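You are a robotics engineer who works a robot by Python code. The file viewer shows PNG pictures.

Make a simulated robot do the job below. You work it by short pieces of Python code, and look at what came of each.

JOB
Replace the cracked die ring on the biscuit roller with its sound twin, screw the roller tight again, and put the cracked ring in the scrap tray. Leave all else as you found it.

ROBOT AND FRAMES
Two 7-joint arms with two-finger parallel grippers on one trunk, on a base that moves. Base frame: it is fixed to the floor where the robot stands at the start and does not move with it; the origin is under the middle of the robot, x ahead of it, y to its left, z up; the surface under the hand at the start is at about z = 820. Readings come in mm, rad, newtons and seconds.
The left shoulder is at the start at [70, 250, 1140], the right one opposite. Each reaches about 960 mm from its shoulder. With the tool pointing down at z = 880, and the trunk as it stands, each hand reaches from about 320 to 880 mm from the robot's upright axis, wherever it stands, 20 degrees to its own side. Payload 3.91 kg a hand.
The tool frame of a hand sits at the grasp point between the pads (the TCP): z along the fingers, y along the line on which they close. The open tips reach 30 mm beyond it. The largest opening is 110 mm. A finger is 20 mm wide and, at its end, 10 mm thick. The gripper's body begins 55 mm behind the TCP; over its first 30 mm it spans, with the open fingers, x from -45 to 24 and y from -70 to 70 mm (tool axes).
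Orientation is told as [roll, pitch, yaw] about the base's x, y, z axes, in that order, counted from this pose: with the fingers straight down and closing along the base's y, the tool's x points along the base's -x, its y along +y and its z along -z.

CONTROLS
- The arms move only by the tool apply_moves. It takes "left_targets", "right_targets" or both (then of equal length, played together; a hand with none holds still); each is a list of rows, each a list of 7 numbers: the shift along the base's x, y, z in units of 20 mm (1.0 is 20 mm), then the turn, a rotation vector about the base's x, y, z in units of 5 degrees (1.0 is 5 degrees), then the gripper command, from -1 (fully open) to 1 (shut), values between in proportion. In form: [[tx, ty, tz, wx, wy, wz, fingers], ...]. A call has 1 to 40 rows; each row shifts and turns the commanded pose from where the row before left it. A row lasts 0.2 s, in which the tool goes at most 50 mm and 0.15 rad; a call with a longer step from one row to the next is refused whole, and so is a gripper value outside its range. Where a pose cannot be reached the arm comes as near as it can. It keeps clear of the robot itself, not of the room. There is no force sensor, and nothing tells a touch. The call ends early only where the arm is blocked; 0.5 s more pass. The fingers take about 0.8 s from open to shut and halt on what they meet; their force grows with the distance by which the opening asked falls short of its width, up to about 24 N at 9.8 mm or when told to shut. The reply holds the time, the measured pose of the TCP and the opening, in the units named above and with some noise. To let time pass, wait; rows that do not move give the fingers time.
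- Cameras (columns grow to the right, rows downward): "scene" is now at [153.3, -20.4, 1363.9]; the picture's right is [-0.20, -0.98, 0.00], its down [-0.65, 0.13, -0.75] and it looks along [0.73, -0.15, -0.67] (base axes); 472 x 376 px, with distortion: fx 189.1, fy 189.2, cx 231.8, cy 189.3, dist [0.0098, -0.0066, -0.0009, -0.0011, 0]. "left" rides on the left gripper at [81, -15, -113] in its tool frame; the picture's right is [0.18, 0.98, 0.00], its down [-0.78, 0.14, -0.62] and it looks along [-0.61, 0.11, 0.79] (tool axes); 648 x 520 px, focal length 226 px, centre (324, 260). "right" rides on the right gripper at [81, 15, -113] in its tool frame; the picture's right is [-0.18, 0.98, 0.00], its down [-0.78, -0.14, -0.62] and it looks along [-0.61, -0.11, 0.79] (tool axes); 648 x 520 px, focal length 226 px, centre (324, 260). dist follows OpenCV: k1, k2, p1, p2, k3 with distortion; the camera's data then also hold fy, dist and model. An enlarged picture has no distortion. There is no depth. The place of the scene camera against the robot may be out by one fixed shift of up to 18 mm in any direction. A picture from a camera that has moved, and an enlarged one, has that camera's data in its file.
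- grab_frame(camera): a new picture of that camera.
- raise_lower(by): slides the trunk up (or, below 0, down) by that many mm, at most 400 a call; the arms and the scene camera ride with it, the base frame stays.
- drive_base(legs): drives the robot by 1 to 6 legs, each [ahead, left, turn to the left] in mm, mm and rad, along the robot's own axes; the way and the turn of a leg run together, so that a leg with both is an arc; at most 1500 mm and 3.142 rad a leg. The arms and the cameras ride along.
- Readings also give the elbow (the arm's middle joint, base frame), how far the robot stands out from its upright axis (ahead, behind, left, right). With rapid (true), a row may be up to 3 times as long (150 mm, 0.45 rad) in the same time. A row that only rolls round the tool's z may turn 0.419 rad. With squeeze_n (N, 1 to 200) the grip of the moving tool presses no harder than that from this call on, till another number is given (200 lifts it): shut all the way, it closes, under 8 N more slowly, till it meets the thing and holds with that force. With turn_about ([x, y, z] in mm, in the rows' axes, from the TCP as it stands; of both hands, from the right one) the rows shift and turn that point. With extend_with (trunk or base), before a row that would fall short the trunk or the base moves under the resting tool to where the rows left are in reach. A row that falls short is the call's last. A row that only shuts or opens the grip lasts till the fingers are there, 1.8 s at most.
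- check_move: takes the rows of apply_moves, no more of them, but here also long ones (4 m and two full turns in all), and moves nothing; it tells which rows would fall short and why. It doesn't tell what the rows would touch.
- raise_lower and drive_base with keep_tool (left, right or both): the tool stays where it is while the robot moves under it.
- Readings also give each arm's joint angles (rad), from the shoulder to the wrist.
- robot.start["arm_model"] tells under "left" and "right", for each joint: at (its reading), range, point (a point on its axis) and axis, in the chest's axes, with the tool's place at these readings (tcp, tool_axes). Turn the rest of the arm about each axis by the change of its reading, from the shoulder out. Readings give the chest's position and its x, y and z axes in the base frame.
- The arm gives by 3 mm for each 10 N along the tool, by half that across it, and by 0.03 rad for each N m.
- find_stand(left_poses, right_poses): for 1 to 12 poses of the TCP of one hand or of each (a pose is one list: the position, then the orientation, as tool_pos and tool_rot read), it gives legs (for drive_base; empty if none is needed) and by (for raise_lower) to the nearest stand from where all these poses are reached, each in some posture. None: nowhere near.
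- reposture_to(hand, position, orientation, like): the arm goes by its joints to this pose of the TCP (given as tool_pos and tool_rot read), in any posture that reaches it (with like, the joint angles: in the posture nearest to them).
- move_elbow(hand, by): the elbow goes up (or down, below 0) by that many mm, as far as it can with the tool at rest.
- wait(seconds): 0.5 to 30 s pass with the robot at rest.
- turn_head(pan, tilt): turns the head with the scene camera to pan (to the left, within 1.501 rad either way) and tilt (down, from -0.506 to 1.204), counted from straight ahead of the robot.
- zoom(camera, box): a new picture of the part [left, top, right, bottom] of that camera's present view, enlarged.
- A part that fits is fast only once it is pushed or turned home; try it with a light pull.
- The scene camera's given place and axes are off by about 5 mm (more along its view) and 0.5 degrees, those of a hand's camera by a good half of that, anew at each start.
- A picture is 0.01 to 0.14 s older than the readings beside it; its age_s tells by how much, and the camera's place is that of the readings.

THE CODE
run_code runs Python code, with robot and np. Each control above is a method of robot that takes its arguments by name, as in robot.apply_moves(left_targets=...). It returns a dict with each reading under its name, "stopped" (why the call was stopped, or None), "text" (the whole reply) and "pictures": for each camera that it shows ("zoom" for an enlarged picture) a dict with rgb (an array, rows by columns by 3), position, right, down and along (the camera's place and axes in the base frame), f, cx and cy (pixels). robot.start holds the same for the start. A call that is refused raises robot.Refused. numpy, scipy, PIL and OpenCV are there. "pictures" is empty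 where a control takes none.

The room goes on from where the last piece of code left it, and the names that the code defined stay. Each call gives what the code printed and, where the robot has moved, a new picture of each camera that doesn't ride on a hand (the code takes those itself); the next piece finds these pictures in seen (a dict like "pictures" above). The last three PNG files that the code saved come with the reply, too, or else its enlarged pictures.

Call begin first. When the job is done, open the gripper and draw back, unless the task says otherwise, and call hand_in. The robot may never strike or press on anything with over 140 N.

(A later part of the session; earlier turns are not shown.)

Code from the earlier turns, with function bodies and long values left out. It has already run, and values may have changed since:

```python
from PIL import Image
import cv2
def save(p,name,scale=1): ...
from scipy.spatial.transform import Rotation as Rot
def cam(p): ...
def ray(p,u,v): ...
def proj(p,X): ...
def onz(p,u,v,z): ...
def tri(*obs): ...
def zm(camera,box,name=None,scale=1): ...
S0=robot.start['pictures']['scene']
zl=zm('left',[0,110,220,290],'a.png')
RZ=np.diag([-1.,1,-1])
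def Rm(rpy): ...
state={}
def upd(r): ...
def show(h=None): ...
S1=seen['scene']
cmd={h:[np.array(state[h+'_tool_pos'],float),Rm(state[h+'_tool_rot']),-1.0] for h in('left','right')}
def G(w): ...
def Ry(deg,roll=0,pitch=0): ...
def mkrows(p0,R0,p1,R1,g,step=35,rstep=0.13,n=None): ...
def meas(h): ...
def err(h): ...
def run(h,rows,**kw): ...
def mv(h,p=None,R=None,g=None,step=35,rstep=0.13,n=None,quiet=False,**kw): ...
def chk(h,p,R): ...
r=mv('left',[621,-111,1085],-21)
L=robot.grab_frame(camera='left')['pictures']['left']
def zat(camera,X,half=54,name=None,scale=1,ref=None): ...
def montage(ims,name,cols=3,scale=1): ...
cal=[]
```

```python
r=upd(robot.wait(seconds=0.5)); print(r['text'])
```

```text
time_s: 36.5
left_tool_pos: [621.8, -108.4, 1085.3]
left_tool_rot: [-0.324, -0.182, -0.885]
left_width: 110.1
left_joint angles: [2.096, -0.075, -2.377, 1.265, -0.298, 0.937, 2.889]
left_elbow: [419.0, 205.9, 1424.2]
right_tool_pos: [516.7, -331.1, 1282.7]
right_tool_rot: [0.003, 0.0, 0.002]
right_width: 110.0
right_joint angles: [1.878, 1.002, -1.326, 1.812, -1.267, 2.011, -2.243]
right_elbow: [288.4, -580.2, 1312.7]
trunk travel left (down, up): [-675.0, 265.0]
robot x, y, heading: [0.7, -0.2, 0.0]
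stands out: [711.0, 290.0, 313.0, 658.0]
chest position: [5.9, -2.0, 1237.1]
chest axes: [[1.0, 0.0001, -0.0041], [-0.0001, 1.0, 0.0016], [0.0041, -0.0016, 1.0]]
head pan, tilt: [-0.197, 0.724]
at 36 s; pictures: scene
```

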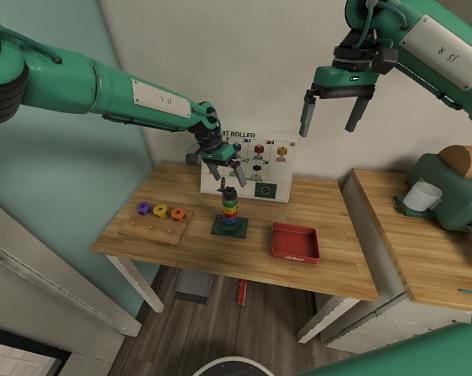

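```python
def rpy_un(h,near):
    a=np.degrees(state[h+'_tool_rot']); a[2]+=360*np.round((near-a[2])/360); return a
C={'left':dict(p=np.array(state['left_tool_pos'],float),a=rpy_un('left',309),g=-1.0),
   'right':dict(p=np.array(state['right_tool_pos'],float),a=rpy_un('right',0),g=-1.0)}
def Ra(a): return Rm(np.radians(a))
def mkrows(p0,a0,p1,a1,g,step=35,rstep=0.13,n=None):
    if n is None: n=max(1,int(np.ceil(max(np.linalg.norm(p1-p0)/step,np.radians(np.linalg.norm(a1-a0))/rstep)-1e-9)))
    rows=[]
    for i in range(n):
        w=Rot.from_matrix(Ra(a0+(a1-a0)*(i+1)/n)@Ra(a0+(a1-a0)*i/n).T).as_rotvec()
        rows.append([float(x) for x in list((p1-p0)/n/20)+list(np.degrees(w)/5)+[g]])
    return rows
def err(h):
    p,Rr=meas(h); return (p-C[h]['p']).round(1),np.degrees(Rot.from_matrix(Rr@Ra(C[h]['a']).T).as_rotvec()).round(2)
class Halt(Exception): pass
def rep(h):
    print(h,'t',state['time_s'],state[h+'_tool_pos'],rpy_un(h,C[h]['a'][2]).round(1),'w',state[h+'_width'],'err',*err(h),'q7',state[h+'_joint angles'][6])
def mv(h,p=None,yaw=None,g=None,rp=None,d=None,step=35,rstep=0.13,n=None,quiet=False,**kw):
    c=C[h]; p=c['p'].copy() if p is None else np.array(p,float)
    if d is not None: p=p+np.array(d,float)
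    a=c['a'].copy()
    if yaw is not None: a[2]=yaw
    if rp is not None: a[:2]=rp
    g=c['g'] if g is None else g
    rows=mkrows(c['p'],c['a'],p,a,g,step,rstep,n)
    for i in range(0,len(rows),40):
        r=upd(robot.apply_moves(**{h+'_targets':rows[i:i+40]},**kw))
        if r.get('stopped') or not r['text'].startswith('time_s'):
            print(r['text'])
            if r.get('stopped') or 'short' in r['text']:
                C[h]=dict(p=meas(h)[0],a=rpy_un(h,(a[2]+c['a'][2])/2),g=g); raise Halt('move ended early')
    C[h]=dict(p=p,a=a,g=g)
    if not quiet: rep(h)
    e=err(h)
    if np.linalg.norm(e[0])>12 or np.linalg.norm(e[1])>6:
        print(r['text']); raise Halt('large error')
    return r
def chk(h,p,yaw,rp=(0,0)):
    c=C[h]; print(robot.check_move(**{h+'_targets':mkrows(c['p'],c['a'],np.array(p,float),np.array([*rp,yaw],float),c['g'])})['text'])
mv('left',[621,-111,1095],280,rp=(0,0))
mv('left',[621,-111,1095],130)
mv('left',[621,-111,1085],-21); show('left')
P=[];A=[];CP=[]
for i in range(8):
    upd(robot.wait(seconds=0.5)); f=robot.grab_frame(camera='left')['pictures']['left']
    P.append(state['left_tool_pos']);A.append(np.degrees(state['left_tool_rot']));CP.append(list(f['position'])+list(f['along']*100))
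print(np.array(P),np.array(A).round(2),np.array(CP),sep='\n')
```

```text
left t 37.8 [620.1, -112.8, 1092.2] [-1.000e-01  1.000e-01  2.799e+02] w 110.1 err [-0.9 -1.8 -2.8] [ 0.1   0.08 -0.1 ] q7 2.721
left t 42.4 [619.7, -112.8, 1092.7] [-1.000e-01 -1.000e-01  1.298e+02] w 110.1 err [-1.3 -1.8 -2.3] [ 0.12  0.03 -0.23] q7 0.291
left t 47.0 [620.3, -114.3, 1081.9] [  0.2   0.  -21.3] w 110.1 err [-0.7 -3.3 -3.1] [ 0.16 -0.06 -0.31] q7 -2.307
left [620.3, -114.3, 1081.9] [0.003, 0.0, -0.372] w 110.1 q [1.726, -0.009, -1.71, 1.216, -1.379, 1.492, -2.307] elb [465.8, 228.3, 1298.2]
[[ 619.8 -113.9 1081.8]
 [ 619.8 -114.  1081.9]
 [ 619.8 -114.  1081.9]
 [ 619.8 -114.  1081.9]
 [ 619.8 -114.  1081.9]
 [ 619.8 -114.  1081.9]
 [ 619.8 -114.  1081.9]
 [ 619.8 -114.  1081.9]]
[[  0.    -0.06 -21.08]
 [  0.    -0.06 -21.03]
 [  0.    -0.06 -21.03]
 [  0.    -0.06 -21.08]
 [  0.    -0.06 -21.03]
 [  0.    -0.06 -21.03]
 [  0.    -0.06 -21.03]
 [  0.    -0.06 -21.03]]
[[ 538.3   -97.9  1193.8    60.51  -11.67  -78.75]
 [ 538.3   -97.9  1193.9    60.52  -11.64  -78.74]
 [ 538.3   -98.   1193.9    60.52  -11.64  -78.75]
 [ 538.3   -98.   1193.9    60.52  -11.64  -78.75]
 [ 538.3   -98.   1193.9    60.52  -11.64  -78.75]
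 [ 538.3   -98.   1193.9    60.52  -11.64  -78.75]
 [ 538.3   -98.   1193.9    60.52  -11.64  -78.75]
 [ 538.3   -98.   1193.9    60.52  -11.64  -78.75]]
at 51 s; pictures: scene
```

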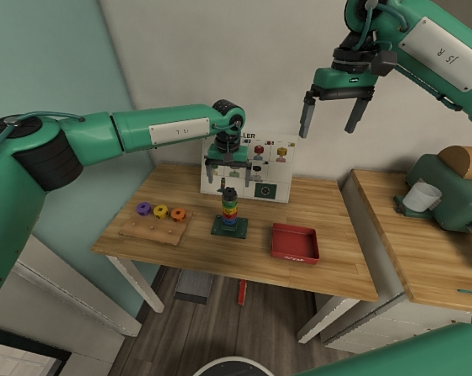

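```python
from scipy.optimize import least_squares
obs=[]
def add(i,key,name,u,v): obs.append((cal[i],cal[i][key],name,u%648,v%520))
for i,(u,v) in enumerate([(297,397),(958,363),(1648,362),(374,910),(1008,946),(1622,949)]): add(i,'z1','K',u,v)
D={0:dict(FR=(152,203),FL=(414,77),BL=(468,262)),1:dict(FR=(889,43),FL=(1128,215),BR=(806,218)),2:dict(BR=(1526,61),FR=(1719,48)),
3:dict(BR=(404,565),BL=(183,766),FR=(503,733)),4:dict(BL=(872,620),BR=(1143,716),FL=(834,805)),5:dict(FL=(1489,649),BL=(1666,581),BR=(1734,862)),
6:dict(K=(212,404),FR=(224,122),FL=(512,24),BL=(517,233)),7:dict(K=(956,371),FR=(824,169),FL=(1051,72),BL=(1093,231)),8:dict(K=(1566,507),FR=(1450,46),BL=(1803,116)),
9:dict(K=(225,835),FR=(244,689),FL=(482,637),BL=(490,797)),10:dict(K=(866,925),FR=(916,628),FL=(1124,574),BL=(1156,718)),11:dict(K=(1594,941),FR=(1436,636),BL=(1753,741),BR=(1460,801))}
for i,d in D.items():
    for k,(u,v) in d.items(): add(i,'z2',k,u,v)
c0=dict(pose=(np.array(robot.start['left_tool_pos']),Rm(robot.start['left_tool_rot'])))
for k,(u,v) in dict(K=(83,423),FR=(317,108),FL=(542,222),BL=(517,316)).items(): obs.append((c0,zl,k,u,v))
names=['K','FR','FL','BL','BR']
X0=np.array([[621,-111,1013],[568,-150,823],[609,-48,824],[670,-70,824],[632,-175,824]],float)
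def corr(p,x):
    o,M=cam(p); q=dict(p)
    U,_,Vt=np.linalg.svd(M); M=U@Vt
    q['position']=o+x[:3]@M; M2=Rot.from_rotvec(np.radians(x[3:6])).as_matrix()@M
    q['right'],q['down'],q['along']=M2; return q
# nominal mount
TO=np.mean([c['pose'][1].T@(cam(c['f'])[0]-c['pose'][0]) for c in cal],0); TM=np.mean([cam(c['f'])[1]@c['pose'][1] for c in cal],0)
print(TO,TM)
def frompose(c,p):
    q=dict(p); P_,R_=c['pose']; q['position']=P_+R_@TO; q['right'],q['down'],q['along']=TM@R_.T; return q
for mode in (1,0):
    def res(x):
        out=[]
        for c,p,k,u,v in obs:
            q=corr(frompose(c,p) if mode else p,x); X=x[6:].reshape(-1,3)[names.index(k)]
            dist=np.linalg.norm(X-q['position'])
            out+=list((proj(q,X)[0]-[u,v])/p['f']*dist)
        return np.array(out+list(x[:3]/30)+list(x[3:6]/3))
    s=least_squares(res,np.r_[np.zeros(6),X0.ravel()])
    print(mode,'rms mm',np.sqrt(np.mean(s.fun**2)).round(3),s.x[:6].round(2)); print(s.x[6:].reshape(-1,3).round(2))
    print('sd',(np.sqrt(np.diag(np.linalg.inv(s.jac.T@s.jac)))*np.sqrt(np.mean(s.fun**2)))[:9].round(2))
print(s.fun[:-6].reshape(-1,2).round(1).tolist())
```

```text
[  80.79410007  -14.55226655 -112.62015036] [[ 1.78802917e-01  9.83877059e-01  2.03270067e-04]
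 [-7.75515286e-01  1.41081230e-01 -6.15363324e-01]
 [-6.05475365e-01  1.09884053e-01  7.88276280e-01]]
1 rms mm 0.809 [ 0.02  0.41 -8.01  0.12  0.15  0.26]
[[ 616.93 -114.51 1019.71]
 [ 563.95 -152.39  833.3 ]
 [ 604.8   -50.56  831.57]
 [ 669.63  -76.85  833.24]
 [ 629.13 -178.22  834.23]]
sd [0.46 0.59 0.4  0.1  0.07 0.05 0.26 0.27 0.59]
0 rms mm 0.551 [-0.61  1.48 -9.21  0.01  0.05  0.23]
[[ 616.88 -114.63 1020.41]
 [ 563.75 -153.1   831.67]
 [ 605.03  -50.35  831.66]
 [ 670.22  -76.57  832.66]
 [ 628.94 -179.14  830.9 ]]
sd [0.31 0.4  0.27 0.07 0.05 0.03 0.18 0.19 0.4 ]
[[-0.4, -0.5], [0.4, 0.7], [-0.5, 0.2], [-0.7, 0.2], [0.2, -0.4], [-0.3, 0.6], [0.2, -0.1], [0.2, 0.2], [0.1, -0.2], [-0.1, 0.9], [0.0, 1.3], [0.7, 0.9], [0.5, 0.4], [-0.2, 1.0], [-0.3, -0.9], [-1.0, -0.6], [0.3, -1.0], [0.7, 0.1], [0.5, -0.3], [1.2, -0.2], [-0.2, 1.0], [-0.4, 1.1], [-0.5, 1.1], [0.1, -0.9], [-0.6, -0.9], [0.2, -0.8], [0.1, -1.3], [-0.2, -0.7], [-0.1, -0.5], [0.5, -0.6], [0.4, -0.5], [0.6, 0.1], [1.2, -0.1], [0.5, 0.5], [-0.3, 0.4], [-0.7, -0.0], [-0.4, 0.5], [-0.1, 0.7], [0.2, -0.1], [0.4, -0.5], [-0.0, -0.2], [0.2, -0.7], [-0.8, 0.4], [-0.9, 0.1], [-0.2, 0.0], [-0.3, -0.9], [-0.1, -0.1], [-0.6, -0.3], [0.3, 0.1], [-0.2, 0.8]]
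at 51 s; pictures: none, as the robot has not moved
```

```python
views=[c0]+cal
vid={id(c):i for i,c in enumerate(views)}
def run_ba(usef):
    def res(x):
        out=[]; N=x[22:].reshape(-1,6)
        for c,p,k,u,v in obs:
            q=corr(p,x); n=N[vid[id(c)]]; tcp=c['pose'][0]; Rn=Rot.from_rotvec(np.radians(n[3:])).as_matrix()
            q['position']=tcp+n[:3]+Rn@(q['position']-tcp)
            for kk in('right','down','along'): q[kk]=Rn@q[kk]
            q['f']=p['f']*(1+x[21]/100)
            X=x[6:21].reshape(-1,3)[names.index(k)]
            out+=list((proj(q,X)[0]-[u,v])/0.8)
        return np.r_[out,x[:3]/5,x[3:6]/0.4,x[21]/(1 if usef else 1e-3),(N[:,:3]/0.6).ravel(),(N[:,3:]/0.1).ravel()]
    s=least_squares(res,np.r_[np.zeros(6),X0.ravel(),0,np.zeros(6*len(views))])
    sd=np.sqrt(np.diag(np.linalg.inv(s.jac.T@s.jac)))
    print('cost',round(2*s.cost,1),'pix rms',np.sqrt(np.mean(s.fun[:2*len(obs)]**2))*0.8,s.x[:6].round(2),'f%',s.x[21].round(2),sd[21].round(2)); print(s.x[6:21].reshape(-1,3).round(2),sd[:9].round(2))
    return s
s1=run_ba(True); s0=run_ba(False); print(s0.x[22:].reshape(-1,6).round(2))
XL=s0.x[:6].copy()
def ortho(p,cen,half=40,ppm=6,yaw=0):
    # top view; picture up = direction yaw, picture left = yaw+90
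    n=int(2*half*ppm); t=(np.arange(n)-n/2+.5)/ppm; a=np.radians(yaw)
    ex=np.array([np.cos(a),np.sin(a),0]); ey=np.array([-np.sin(a),np.cos(a),0])
    Xs=np.array(cen,float)[None,None]-t[:,None,None]*ex-t[None,:,None]*ey
    uv=proj(p,Xs.reshape(-1,3)).reshape(n,n,2).astype(np.float32)
    return cv2.remap(np.asarray(p['rgb']).astype(np.uint8),uv[...,0],uv[...,1],cv2.INTER_CUBIC)
def marks(im,ppm,radii=(),col=(0,255,255),gain=1):
    im=np.clip(im.astype(float)*gain,0,255).astype(np.uint8).copy(); n=im.shape[0]; c=(n-1)/2
    for r in radii:
        for a in np.radians(np.arange(0,360,6 if r>10 else 20)): im[int(round(c+r*ppm*np.sin(a))),int(round(c+r*ppm*np.cos(a)))]=col
    cv2.drawMarker(im,(int(round(c)),int(round(c))),col,cv2.MARKER_CROSS,14,1); return im
AX=np.array([616.9,-114.7])
montage([marks(ortho(corr(c['z1'],XL),[*AX,1020.4],35,8),8,(5.5,20,25),gain=2) for c in cal[:6]],'a.png')
```

```text
cost 45.2 pix rms 0.36538895942687377 [-1.04  1.14 -8.38  0.05 -0.02  0.22] f% -0.18 0.36
[[ 616.79 -114.75 1020.28]
 [ 563.9  -152.86  832.05]
 [ 604.8   -50.42  831.85]
 [ 670.05  -76.67  832.72]
 [ 629.1  -179.02  832.16]] [0.3  0.65 1.08 0.09 0.08 0.08 0.22 0.23 0.89]
cost 45.4 pix rms 0.36529016302902906 [-1.06  1.24 -8.75  0.02 -0.03  0.22] f% -0.0 0.0
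[[ 616.78 -114.75 1020.23]
 [ 563.88 -152.88  831.88]
 [ 604.78  -50.41  831.66]
 [ 670.06  -76.68  832.53]
 [ 629.1  -179.04  831.98]] [0.3  0.62 0.78 0.06 0.08 0.08 0.22 0.23 0.88]
[[-0.14 -0.19  0.23 -0.05 -0.03 -0.03]
 [-0.43 -0.08 -0.45  0.03 -0.08  0.  ]
 [ 0.4   0.57  0.19 -0.04 -0.07  0.03]
 [ 0.37  0.09 -0.36  0.11  0.   -0.05]
 [ 0.33  0.07  0.68 -0.11 -0.08 -0.  ]
 [ 0.09 -0.52 -0.36 -0.05  0.04  0.05]
 [-0.42 -0.37  0.39 -0.02  0.08 -0.01]
 [-0.44  0.45 -0.45 -0.03  0.05  0.01]
 [-0.48  0.24 -0.09  0.04 -0.02 -0.  ]
 [ 0.49  0.28 -0.18  0.04 -0.02 -0.05]
 [ 0.27 -0.21  0.28 -0.02  0.03 -0.02]
 [-0.03  0.09 -0.12  0.03  0.06  0.03]
 [-0.   -0.41  0.25  0.06  0.04  0.01]]
at 51 s; pictures: a.png
```

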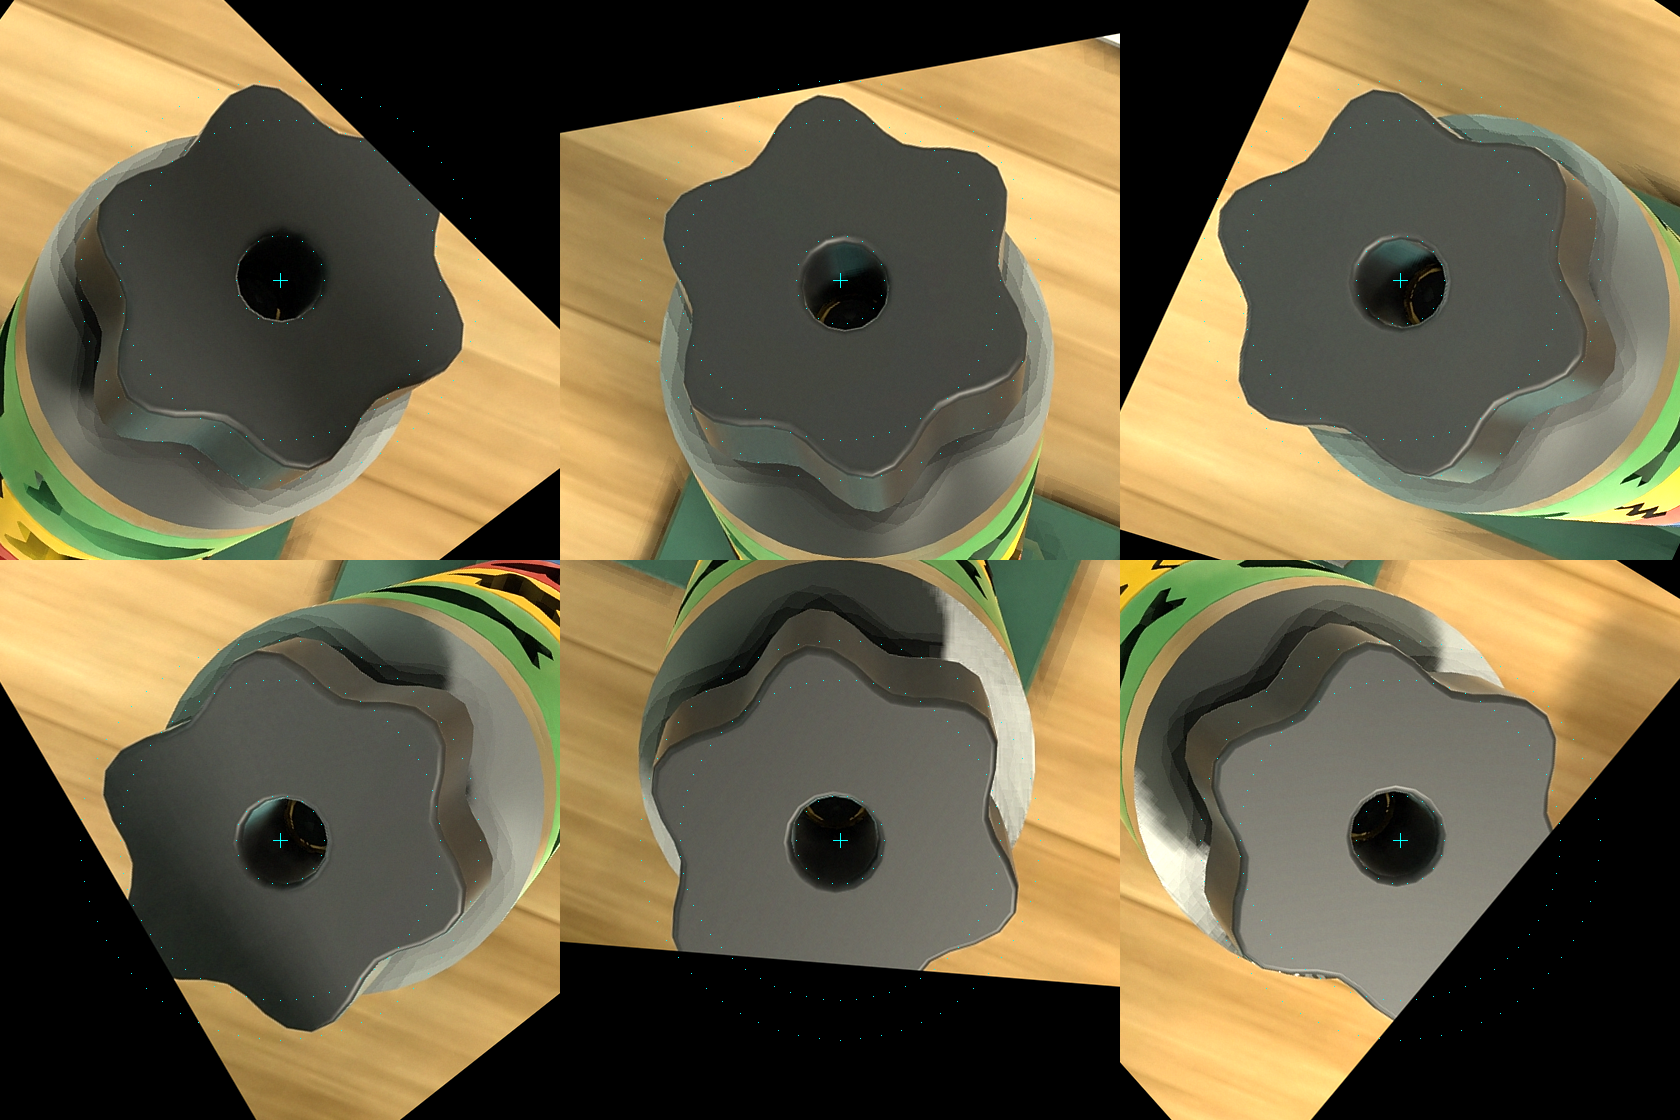

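```python
AX=np.array([616.8,-114.75])
def raydist(p,u,v,ax=None):
    ax=AX if ax is None else ax
    o,d=ray(p,u,v); t=((ax-o[:2])@d[:2])/(d[:2]@d[:2]); X=o+t*d
    return round(float(np.linalg.norm(X[:2]-ax)),2),round(float(X[2]),1)
q=corr(cal[8]['z2'],XL)
print(raydist(q,1495-1296,345),raydist(q,1686-1296,345),raydist(q,1521-1296,215),raydist(q,1700-1296,150))
q2=corr(cal[2]['z1'],XL); print(raydist(q2,1456-1296,290),raydist(q2,1837-1296,280),raydist(q2,1489-1296,130),raydist(q2,1808-1296,130))
def unwrap(p,R,z0,z1,ax=None,ppm=4,span=70):
    ax=AX if ax is None else ax
    o=p['position']; a0=np.arctan2(*(o[:2]-ax)[::-1])
    th=a0+np.linspace(-np.radians(span),np.radians(span),int(2*np.radians(span)*R*ppm)); zz=np.arange(z1,z0,-1/ppm)
    Xs=np.stack(np.broadcast_arrays(ax[0]+R*np.cos(th)[None],ax[1]+R*np.sin(th)[None],zz[:,None]),-1)
    uv=proj(p,Xs.reshape(-1,3)).reshape(len(zz),len(th),2).astype(np.float32)
    im=cv2.remap(np.asarray(p['rgb']).astype(np.uint8),uv[...,0],uv[...,1],cv2.INTER_CUBIC); im=np.clip(im*1.6,0,255).astype(np.uint8)
    for zt in range(int(np.ceil(z0/10)*10),int(z1),10):
        y=int((z1-zt)*ppm); cv2.line(im,(0,y),(25,y),(0,255,255),1); cv2.line(im,(im.shape[1]//2-6,y),(im.shape[1]//2+6,y),(0,255,255),1); cv2.putText(im,str(zt),(26,y+4),0,0.4,(255,255,255),1)
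    return im
montage([unwrap(corr(cal[8]['z2'],XL),30,850,1030),unwrap(corr(cal[10]['z2'],XL),30,850,1030),unwrap(corr(zl,XL),30,850,1030),unwrap(corr(zl,XL),23,850,1030),unwrap(corr(cal[8]['z2'],XL),23,850,1030)],'a.png',cols=5)
```

```text
(28.32, 970.6) (27.65, 962.2) (28.58, 915.0) (27.1, 874.5)
(26.81, 1015.7) (27.32, 1014.6) (28.2, 950.9) (29.53, 956.0)
at 51 s; pictures: a.png
```

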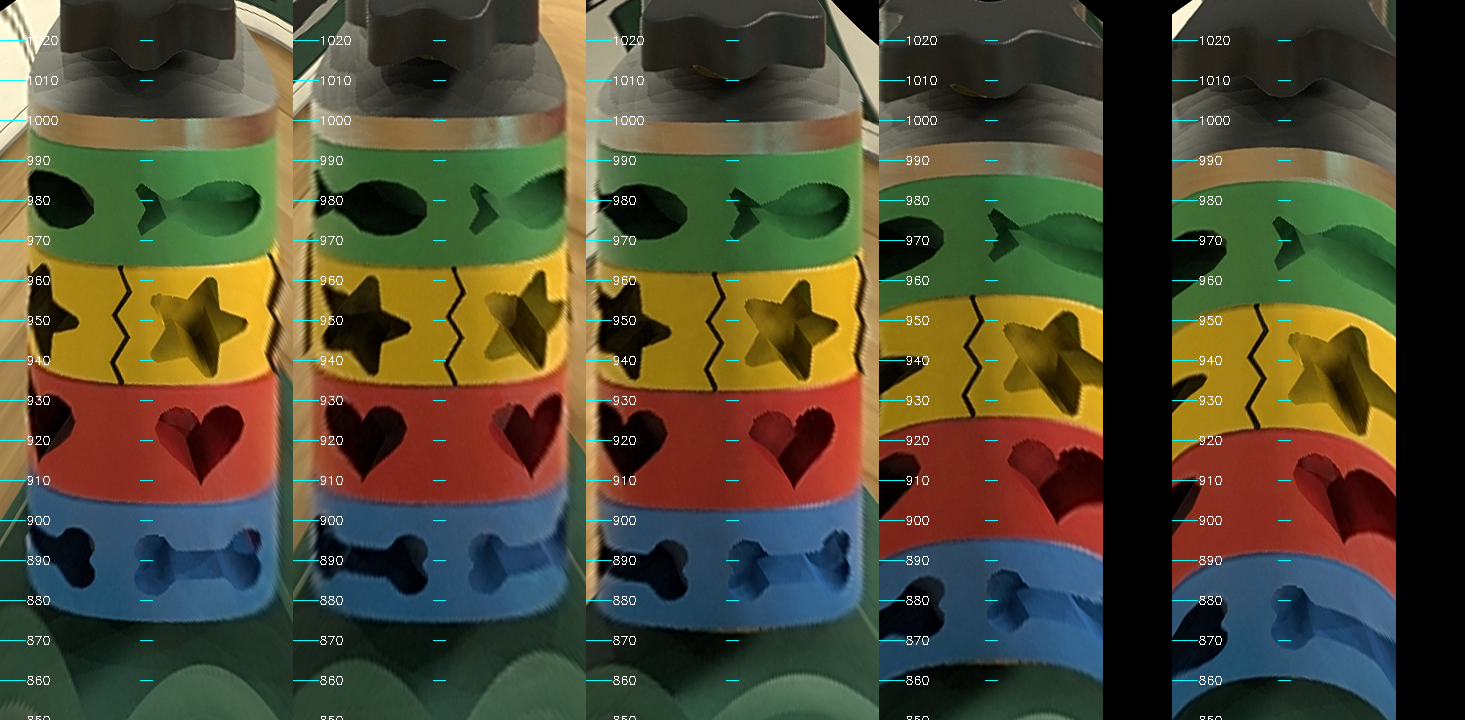

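```python
def shot(h):
    f=robot.grab_frame(camera=h)['pictures'][h]; return f
XC={'left':XL,'right':np.zeros(6)}
TOn={'left':TO,'right':TO*np.array([1,-1,1])}; TMn={'left':TM,'right':np.array([[-1,1,-1],[1,-1,1],[1,-1,1]])*TM}
def toolpose(h,p):
    o,M=cam(p); Rr=np.linalg.solve(M,TMn[h]); U,_,Vt=np.linalg.svd(Rr); Rr=U@Vt
    return o-Rr@TOn[h],Rr
def intool(h,p):
    # the camera in the tool frame
    q=dict(p); q['position']=TOn[h]; q['right'],q['down'],q['along']=TMn[h]; return corr(q,XC[h])
mv('left',g=G(44)); upd(robot.wait(seconds=0.5)); print(state['left_width'])
za=zm('left',[254,185,394,297])
mv('left',g=G(4)); upd(robot.wait(seconds=0.5)); print(state['left_width'])
zb=zm('left',[270,200,378,287])
def dots(p,Xs,col=(0,255,255),im=None,r=2):
    im=np.asarray(p['rgb']).astype(np.uint8).copy() if im is None else im
    for u,v in proj(p,np.array(Xs,float)):
        if abs(u)<5000 and abs(v)<5000: cv2.circle(im,(int(round(u)),int(round(v))),r,col,-1)
    return im
ia=dots(intool('left',za),[[x,y,zz] for x in(-10,0,10) for y in(-22,22) for zz in(0,10,20,30)])
ib=dots(intool('left',zb),[[x,y,zz] for x in(-10,0,10) for y in(-2,2) for zz in(0,10,20,30)])
montage([ia,ib],'a.png',cols=2,scale=1.4)
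zs3=zat('scene',[617,-115,1070],40,'b.png',2)
montage([unwrap(corr(cal[8]['z2'],XL),28,850,1030),unwrap(corr(cal[10]['z2'],XL),28,850,1030),unwrap(corr(zl,XL),28,850,1030)],'c.png',cols=3)
```

```text
left t 51.8 [620.7, -111.3, 1081.8] [  0.1   0.2 -21.1] w 43.8 err [-0.3 -0.3 -3.2] [ 0.17  0.12 -0.09] q7 -2.304
43.8
left t 53.1 [621.1, -111.5, 1081.7] [  0.2   0.2 -21.2] w 3.1 err [ 0.1 -0.5 -3.3] [ 0.28  0.08 -0.2 ] q7 -2.306
3.1
at 54 s; pictures: scene, a.png, b.png, c.png
```

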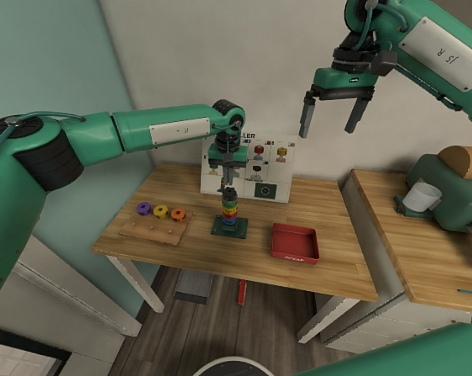

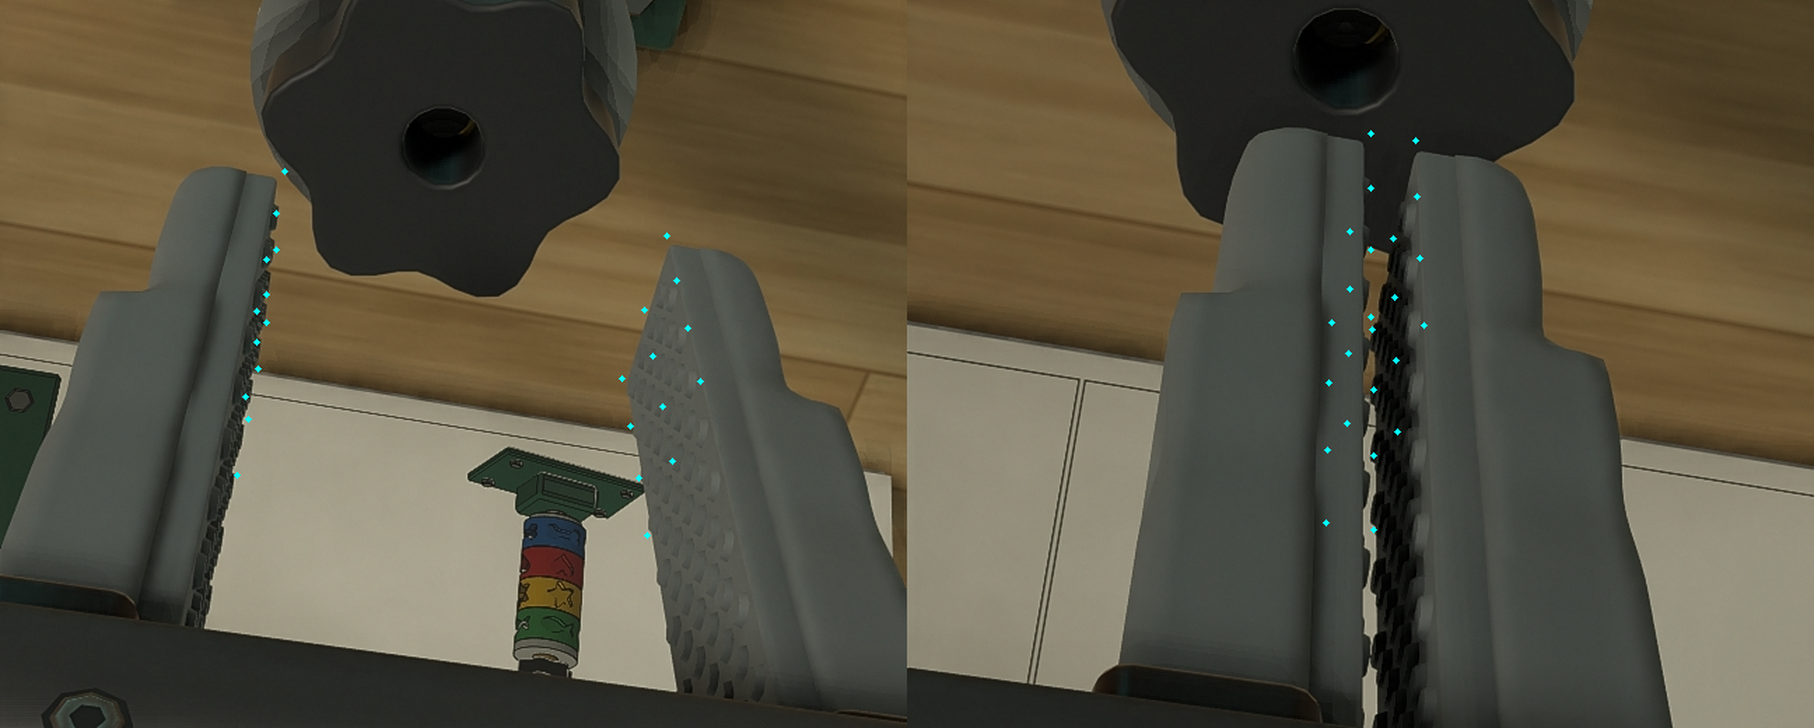

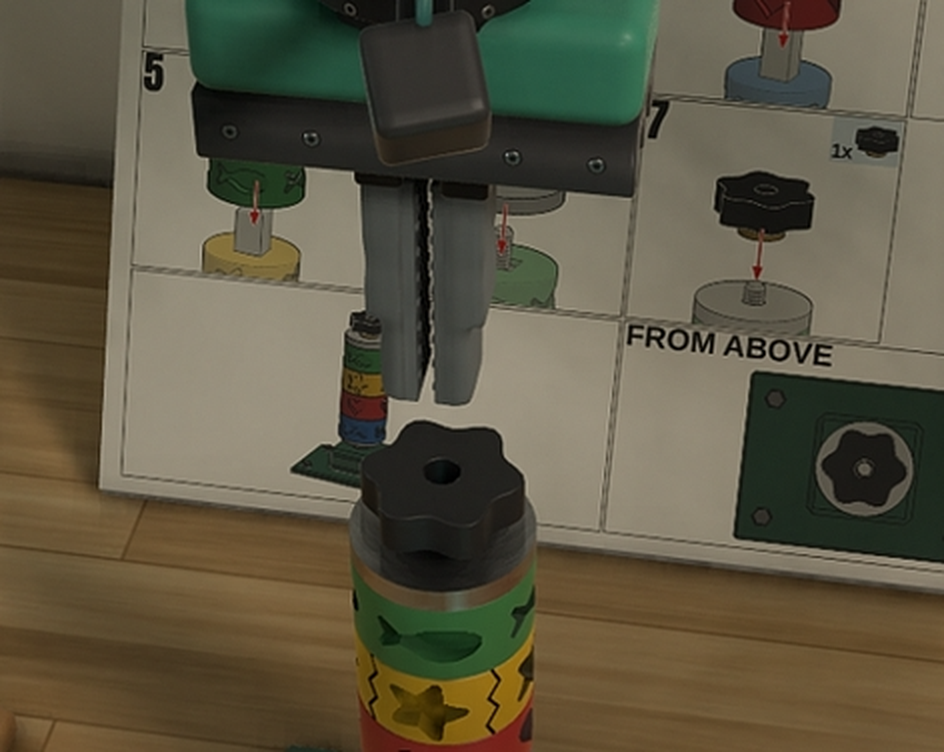

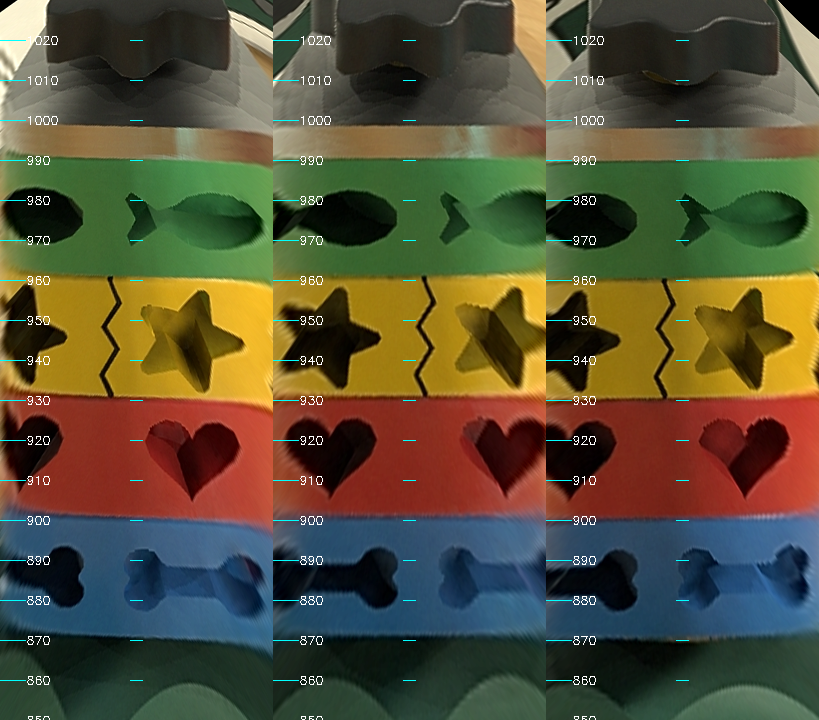

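```python
mv('left',[690,130,1085],-22,g=-1)
B=[]
for p,yaw in [([700,175,960],-22),([700,175,960],50)]:
    mv('left',p,yaw); upd(robot.wait(seconds=0.5)); f=shot('left')
    B.append(dict(f=f,y=zat('left',[733,160,863],54,ref=f),pg=zat('left',[660,192,840],125,ref=f)))
show('left')
montage([B[0]['y'],B[0]['pg'],B[0]['f'],B[1]['y'],B[1]['pg'],B[1]['f']],'a.png')
```

```text
left t 55.8 [690.2, 126.4, 1081.1] [  0.1   0.1 -22. ] w 110.0 err [ 0.2 -3.6 -3.9] [ 0.15  0.06 -0.  ] q7 -2.642
left t 57.2 [698.4, 173.7, 955.6] [  0.1   0.1 -22. ] w 110.0 err [-1.6 -1.3 -4.4] [ 0.15  0.06 -0.  ] q7 -2.716
left t 60.2 [699.4, 174.7, 958.4] [ 0.2  0.  50.3] w 110.0 err [-0.6 -0.3 -1.6] [0.11 0.13 0.31] q7 -1.457
left [699.2, 174.7, 958.3] [0.004, 0.001, 0.875] w 110.0 q [1.581, 0.485, -1.848, 1.304, -1.491, 1.311, -1.461] elb [433.7, 417.8, 1242.2]
at 61 s; pictures: scene, a.png
```

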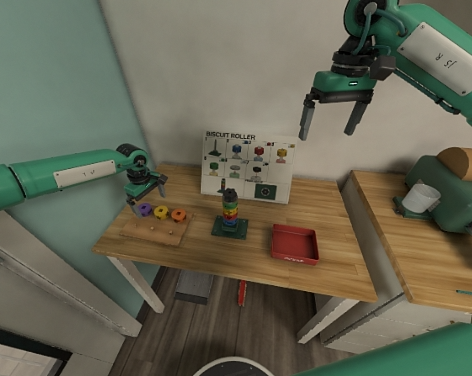

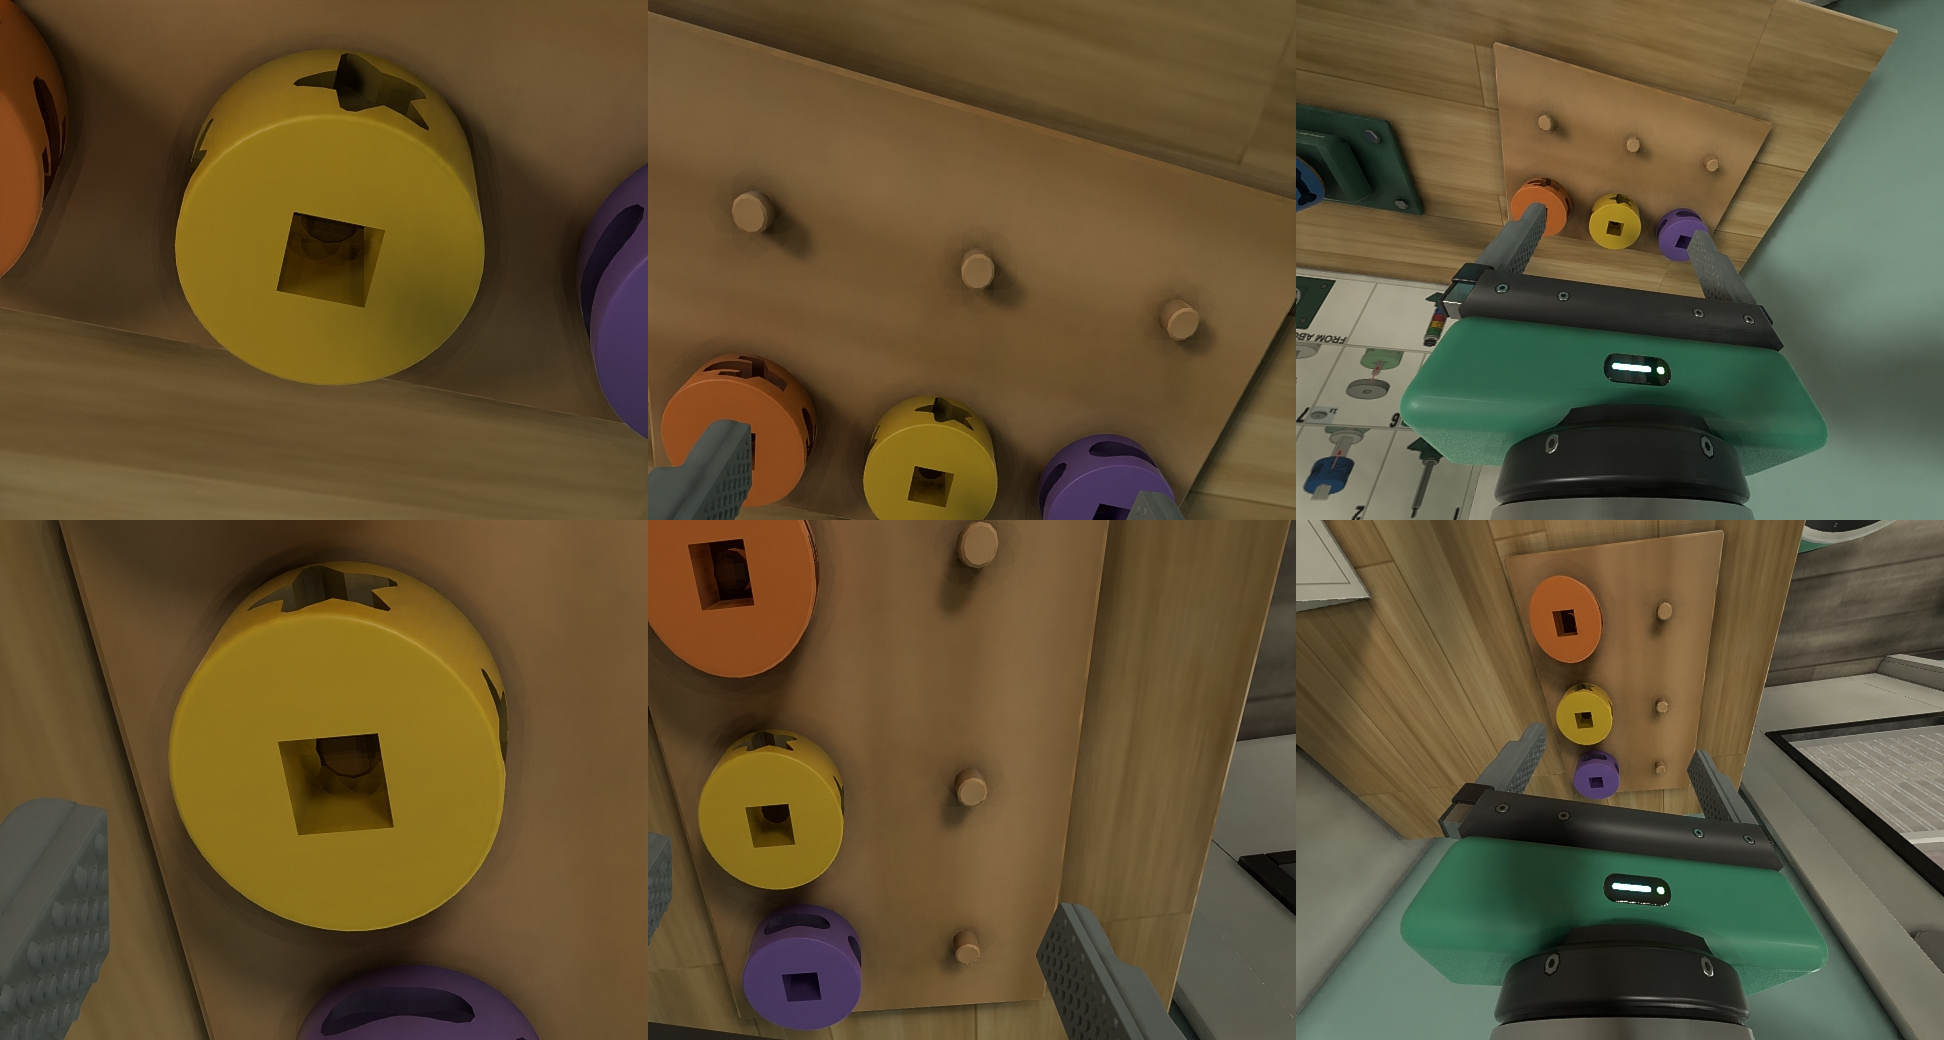

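```python
cL=lambda p: corr(p,XL)
y0,y1=cL(B[0]['y']),cL(B[1]['y']); g0,g1=cL(B[0]['pg']),cL(B[1]['pg'])
cs=[]
for a,b in [((294,212),(380,733)),((385,230),(394,827)),((365,307),(298,835)),((276,290),(278,742))]:
    X,e=tri((y0,*a),(y1,b[0],b[1]-520)); cs.append(X); print(X,e)
cs=np.array(cs); print('centre',cs.mean(0),[ (round(float(np.linalg.norm(cs[(i+1)%4]-cs[i])),1),round(float(np.degrees(np.arctan2(*(cs[(i+1)%4]-cs[i])[1::-1]))%90),1)) for i in range(4)])
PEG=[]
for a,b in [((749,213),(978,546)),((978,271),(972,792)),((1183,323),(967,951))]:
    X,e=tri((g0,a[0]-648,a[1]),(g1,b[0]-648,b[1]-520)); PEG.append(X); print('peg',X,e)
print('orange/purple',onz(g1,722-648,574-520,cs[:,2].mean()),onz(g1,801-648,986-520,cs[:,2].mean()))
f0,f1=cL(B[0]['f']),cL(B[1]['f'])
print('board FR',tri((f0,1495-1296,43),(f1,1722-1296,532-520)),'FL',tri((f0,1771-1296,123),(g1,1042-648,998-520)))
YS=cs.mean(0)
montage([marks(ortho(y0,YS,40,7,-22),7,(28,)),marks(ortho(y1,YS,40,7,-22),7,(28,)),marks(ortho(g1,PEG[1],40,7,-22),7,(6,))],'a.png')
im=ortho(f0,[640,60,820],220,2.2,0); im2=ortho(cL(cal[10]['f']),[640,60,820],220,2.2,0)
montage([im,im2],'b.png',cols=2)
```

```text
[722.1 156.1 863.1] [0.0, 0.0]
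[729.3 171.1 862.5] [0.1, 0.1]
[744.7 164.4 862.1] [0.1, 0.1]
[737.5 149.2 862.6] [0.2, 0.2]
centre [733.4   160.2   862.575] [(16.6, 64.4), (16.8, 66.5), (16.8, 64.7), (16.9, 65.9)]
peg [627.1 120.2 844.3] [0.6, 0.6]
peg [660.4 193.6 844.1] [0.3, 0.3]
peg [694.2 267.4 841.5] [0.2, 0.2]
orange/purple [700.05453483  86.90391894 862.575     ] [766.76996761 232.31943581 862.575     ]
board FR (array([568.5,  98.2, 827.8]), [0.4, 0.4]) FL (array([671.4, 324.4, 829.9]), [1.1, 1.1])
at 61 s; pictures: a.png, b.png
```

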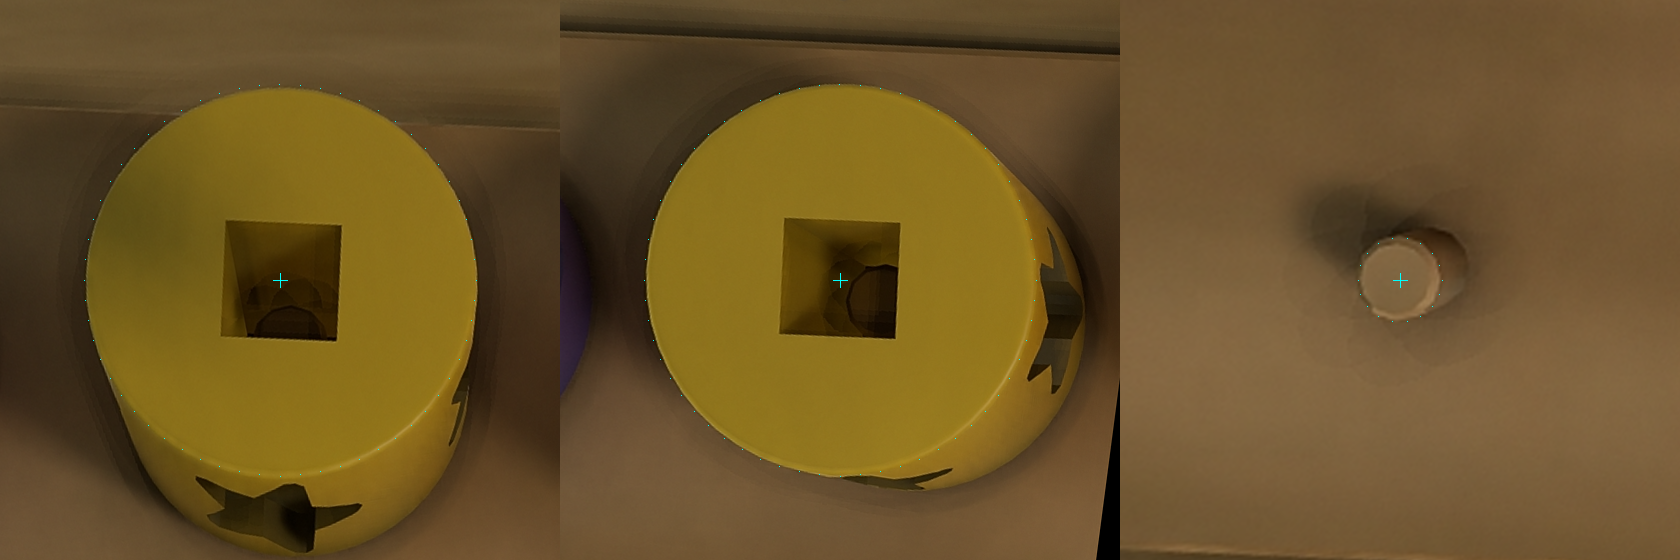

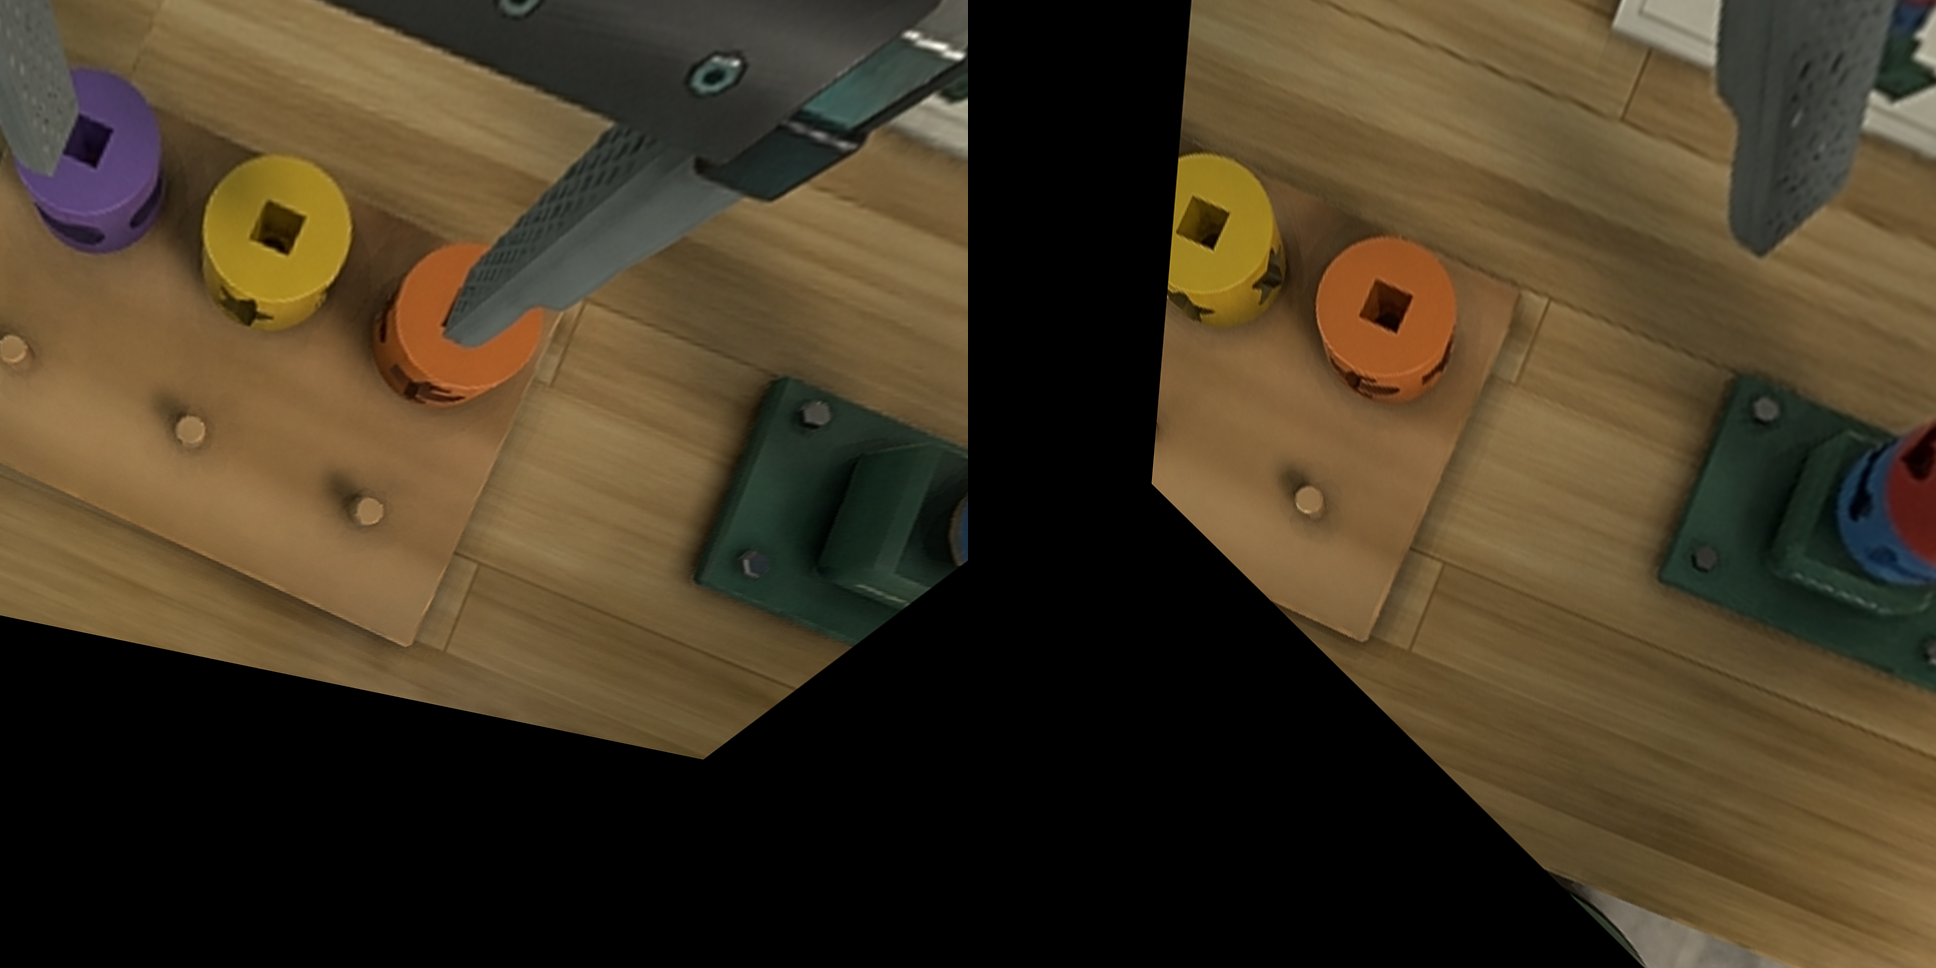

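```python
def est(h):
    f=shot(h); pc,Rc=toolpose(h,f); pm,Rr=meas(h)
    Rav=Rot.from_matrix([Rc,Rr]).mean().as_matrix()
    return (pc+pm)/2,Rav,f
def nudge(h,dp,dw=(0,0,0),n=1):
    # shifts the robot's own command without changing my nominal pose
    rows=[[float(x) for x in list(np.array(dp)/20/n)+list(np.array(dw)/5/n)+[C[h]['g']]]]*n
    return upd(robot.apply_moves(**{h+'_targets':rows}))
def fix(h,it=2,tol=0.6,axes=(1,1,1),rot=True):
    for i in range(it+1):
        p,Rr,f=est(h); e=(p-C[h]['p'])*np.array(axes); w=np.degrees(Rot.from_matrix(Rr@Ra(C[h]['a']).T).as_rotvec())
        print('  fix',(p-C[h]['p']).round(2),w.round(2))
        if np.abs(e).max()<tol or i==it: break
        nudge(h,-e,-w*0.7*rot)
    return f
# table height by plane sweep
def ncc(a,b):
    a=cv2.cvtColor(a,cv2.COLOR_RGB2GRAY).astype(float); b=cv2.cvtColor(b,cv2.COLOR_RGB2GRAY).astype(float)
    a=cv2.GaussianBlur(a,(0,0),1)-cv2.GaussianBlur(a,(0,0),6); b=cv2.GaussianBlur(b,(0,0),1)-cv2.GaussianBlur(b,(0,0),6)
    return (a*b).sum()/np.sqrt((a*a).sum()*(b*b).sum()+1e-9)
for i,j in [(1,4),(0,3),(8,4),(8,3),(8,5)]:
    zs_=np.arange(810,832,1.); sc=[ncc(ortho(cL(cal[i]['f']),[600,25,z_],28,2),ortho(cL(cal[j]['f']),[600,25,z_],28,2)) for z_ in zs_]
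    print(i,j,zs_[np.argmax(sc)],round(max(sc),2))
mv('left',[700,150,1085],7.5)
mv('left',[*AX,1070],7.5,g=G(66))
f=fix('left')
z1=zat('left',[*AX,1020],54,ref=f)
montage([marks(ortho(cL(z1),[*AX,1020.2],35,8,7.5),8,(5.5,20,24),gain=2)],'a.png',cols=1)
```

```text
1 4 820.0 0.89
0 3 818.0 0.32
8 4 810.0 0.0
8 3 810.0 0.0
8 5 810.0 0.0
left t 62.2 [698.8, 148.0, 1081.1] [0.2 0.  7.4] w 110.0 err [-1.2 -2.  -3.9] [ 0.23  0.03 -0.11] q7 -2.166
left t 64.3 [616.0, -115.3, 1065.9] [0.3 0.  7.4] w 66.0 err [-0.8 -0.5 -4.1] [ 0.34  0.04 -0.11] q7 -1.787
  fix [-1.   -0.55 -3.71] [ 0.35  0.08 -0.08]
  fix [-0.23  0.59 -0.37] [-0.37 -0.23 -0.14]
at 65 s; pictures: scene, a.png
```

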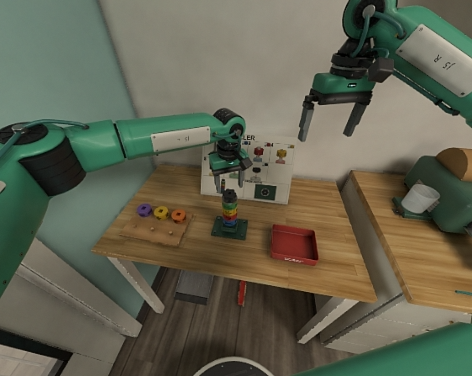

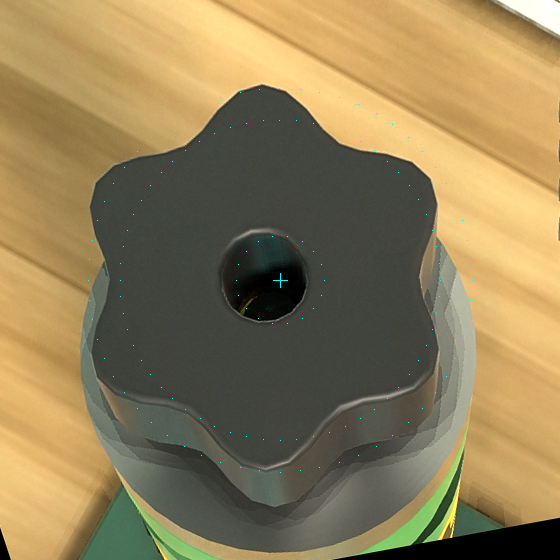

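```python
print(toolpose('left',f)[0].round(2),state['left_tool_pos'],state['left_tool_rot'],np.degrees(Rot.from_matrix(toolpose('left',f)[1]@RZ).as_euler('xyz')).round(2),state['robot x, y, heading'],state['chest position'],state['chest axes'])
r=upd(robot.wait(seconds=0.5)); f=shot('left')
print(toolpose('left',f)[0].round(2),state['left_tool_pos'],state['left_tool_rot'],np.degrees(Rot.from_matrix(toolpose('left',f)[1]@RZ).as_euler('xyz')).round(2))
z1=zat('left',[*AX,1020],54,ref=f); z2=zat('left',[*AX,880],90,ref=f)
BOLT=np.array([[563.88,-152.88,831.9],[604.78,-50.41,831.9],[670.06,-76.68,832.2],[629.1,-179.04,832]])
montage([marks(ortho(cL(z1),[*AX,1020.2],35,8,7.5),8,(5.5,20,24),gain=2),dots(cL(z2),list(BOLT)+[[*AX,1020.2]])],'a.png',cols=2,scale=1.3)
```

```text
[ 616.43 -113.02 1070.06] [616.7, -115.3, 1069.2] [-0.007, -0.004, 0.129] [-0.4  -0.13  7.32] [0.7, -0.2, 0.0] [4.8, -2.1, 1247.8] [[1.0, -0.0001, -0.0041], [0.0001, 1.0, 0.0015], [0.0041, -0.0015, 1.0]]
[ 616.41 -113.42 1069.95] [616.6, -115.7, 1069.1] [-0.007, -0.004, 0.129] [-0.39 -0.12  7.31]
at 65 s; pictures: scene, a.png
```

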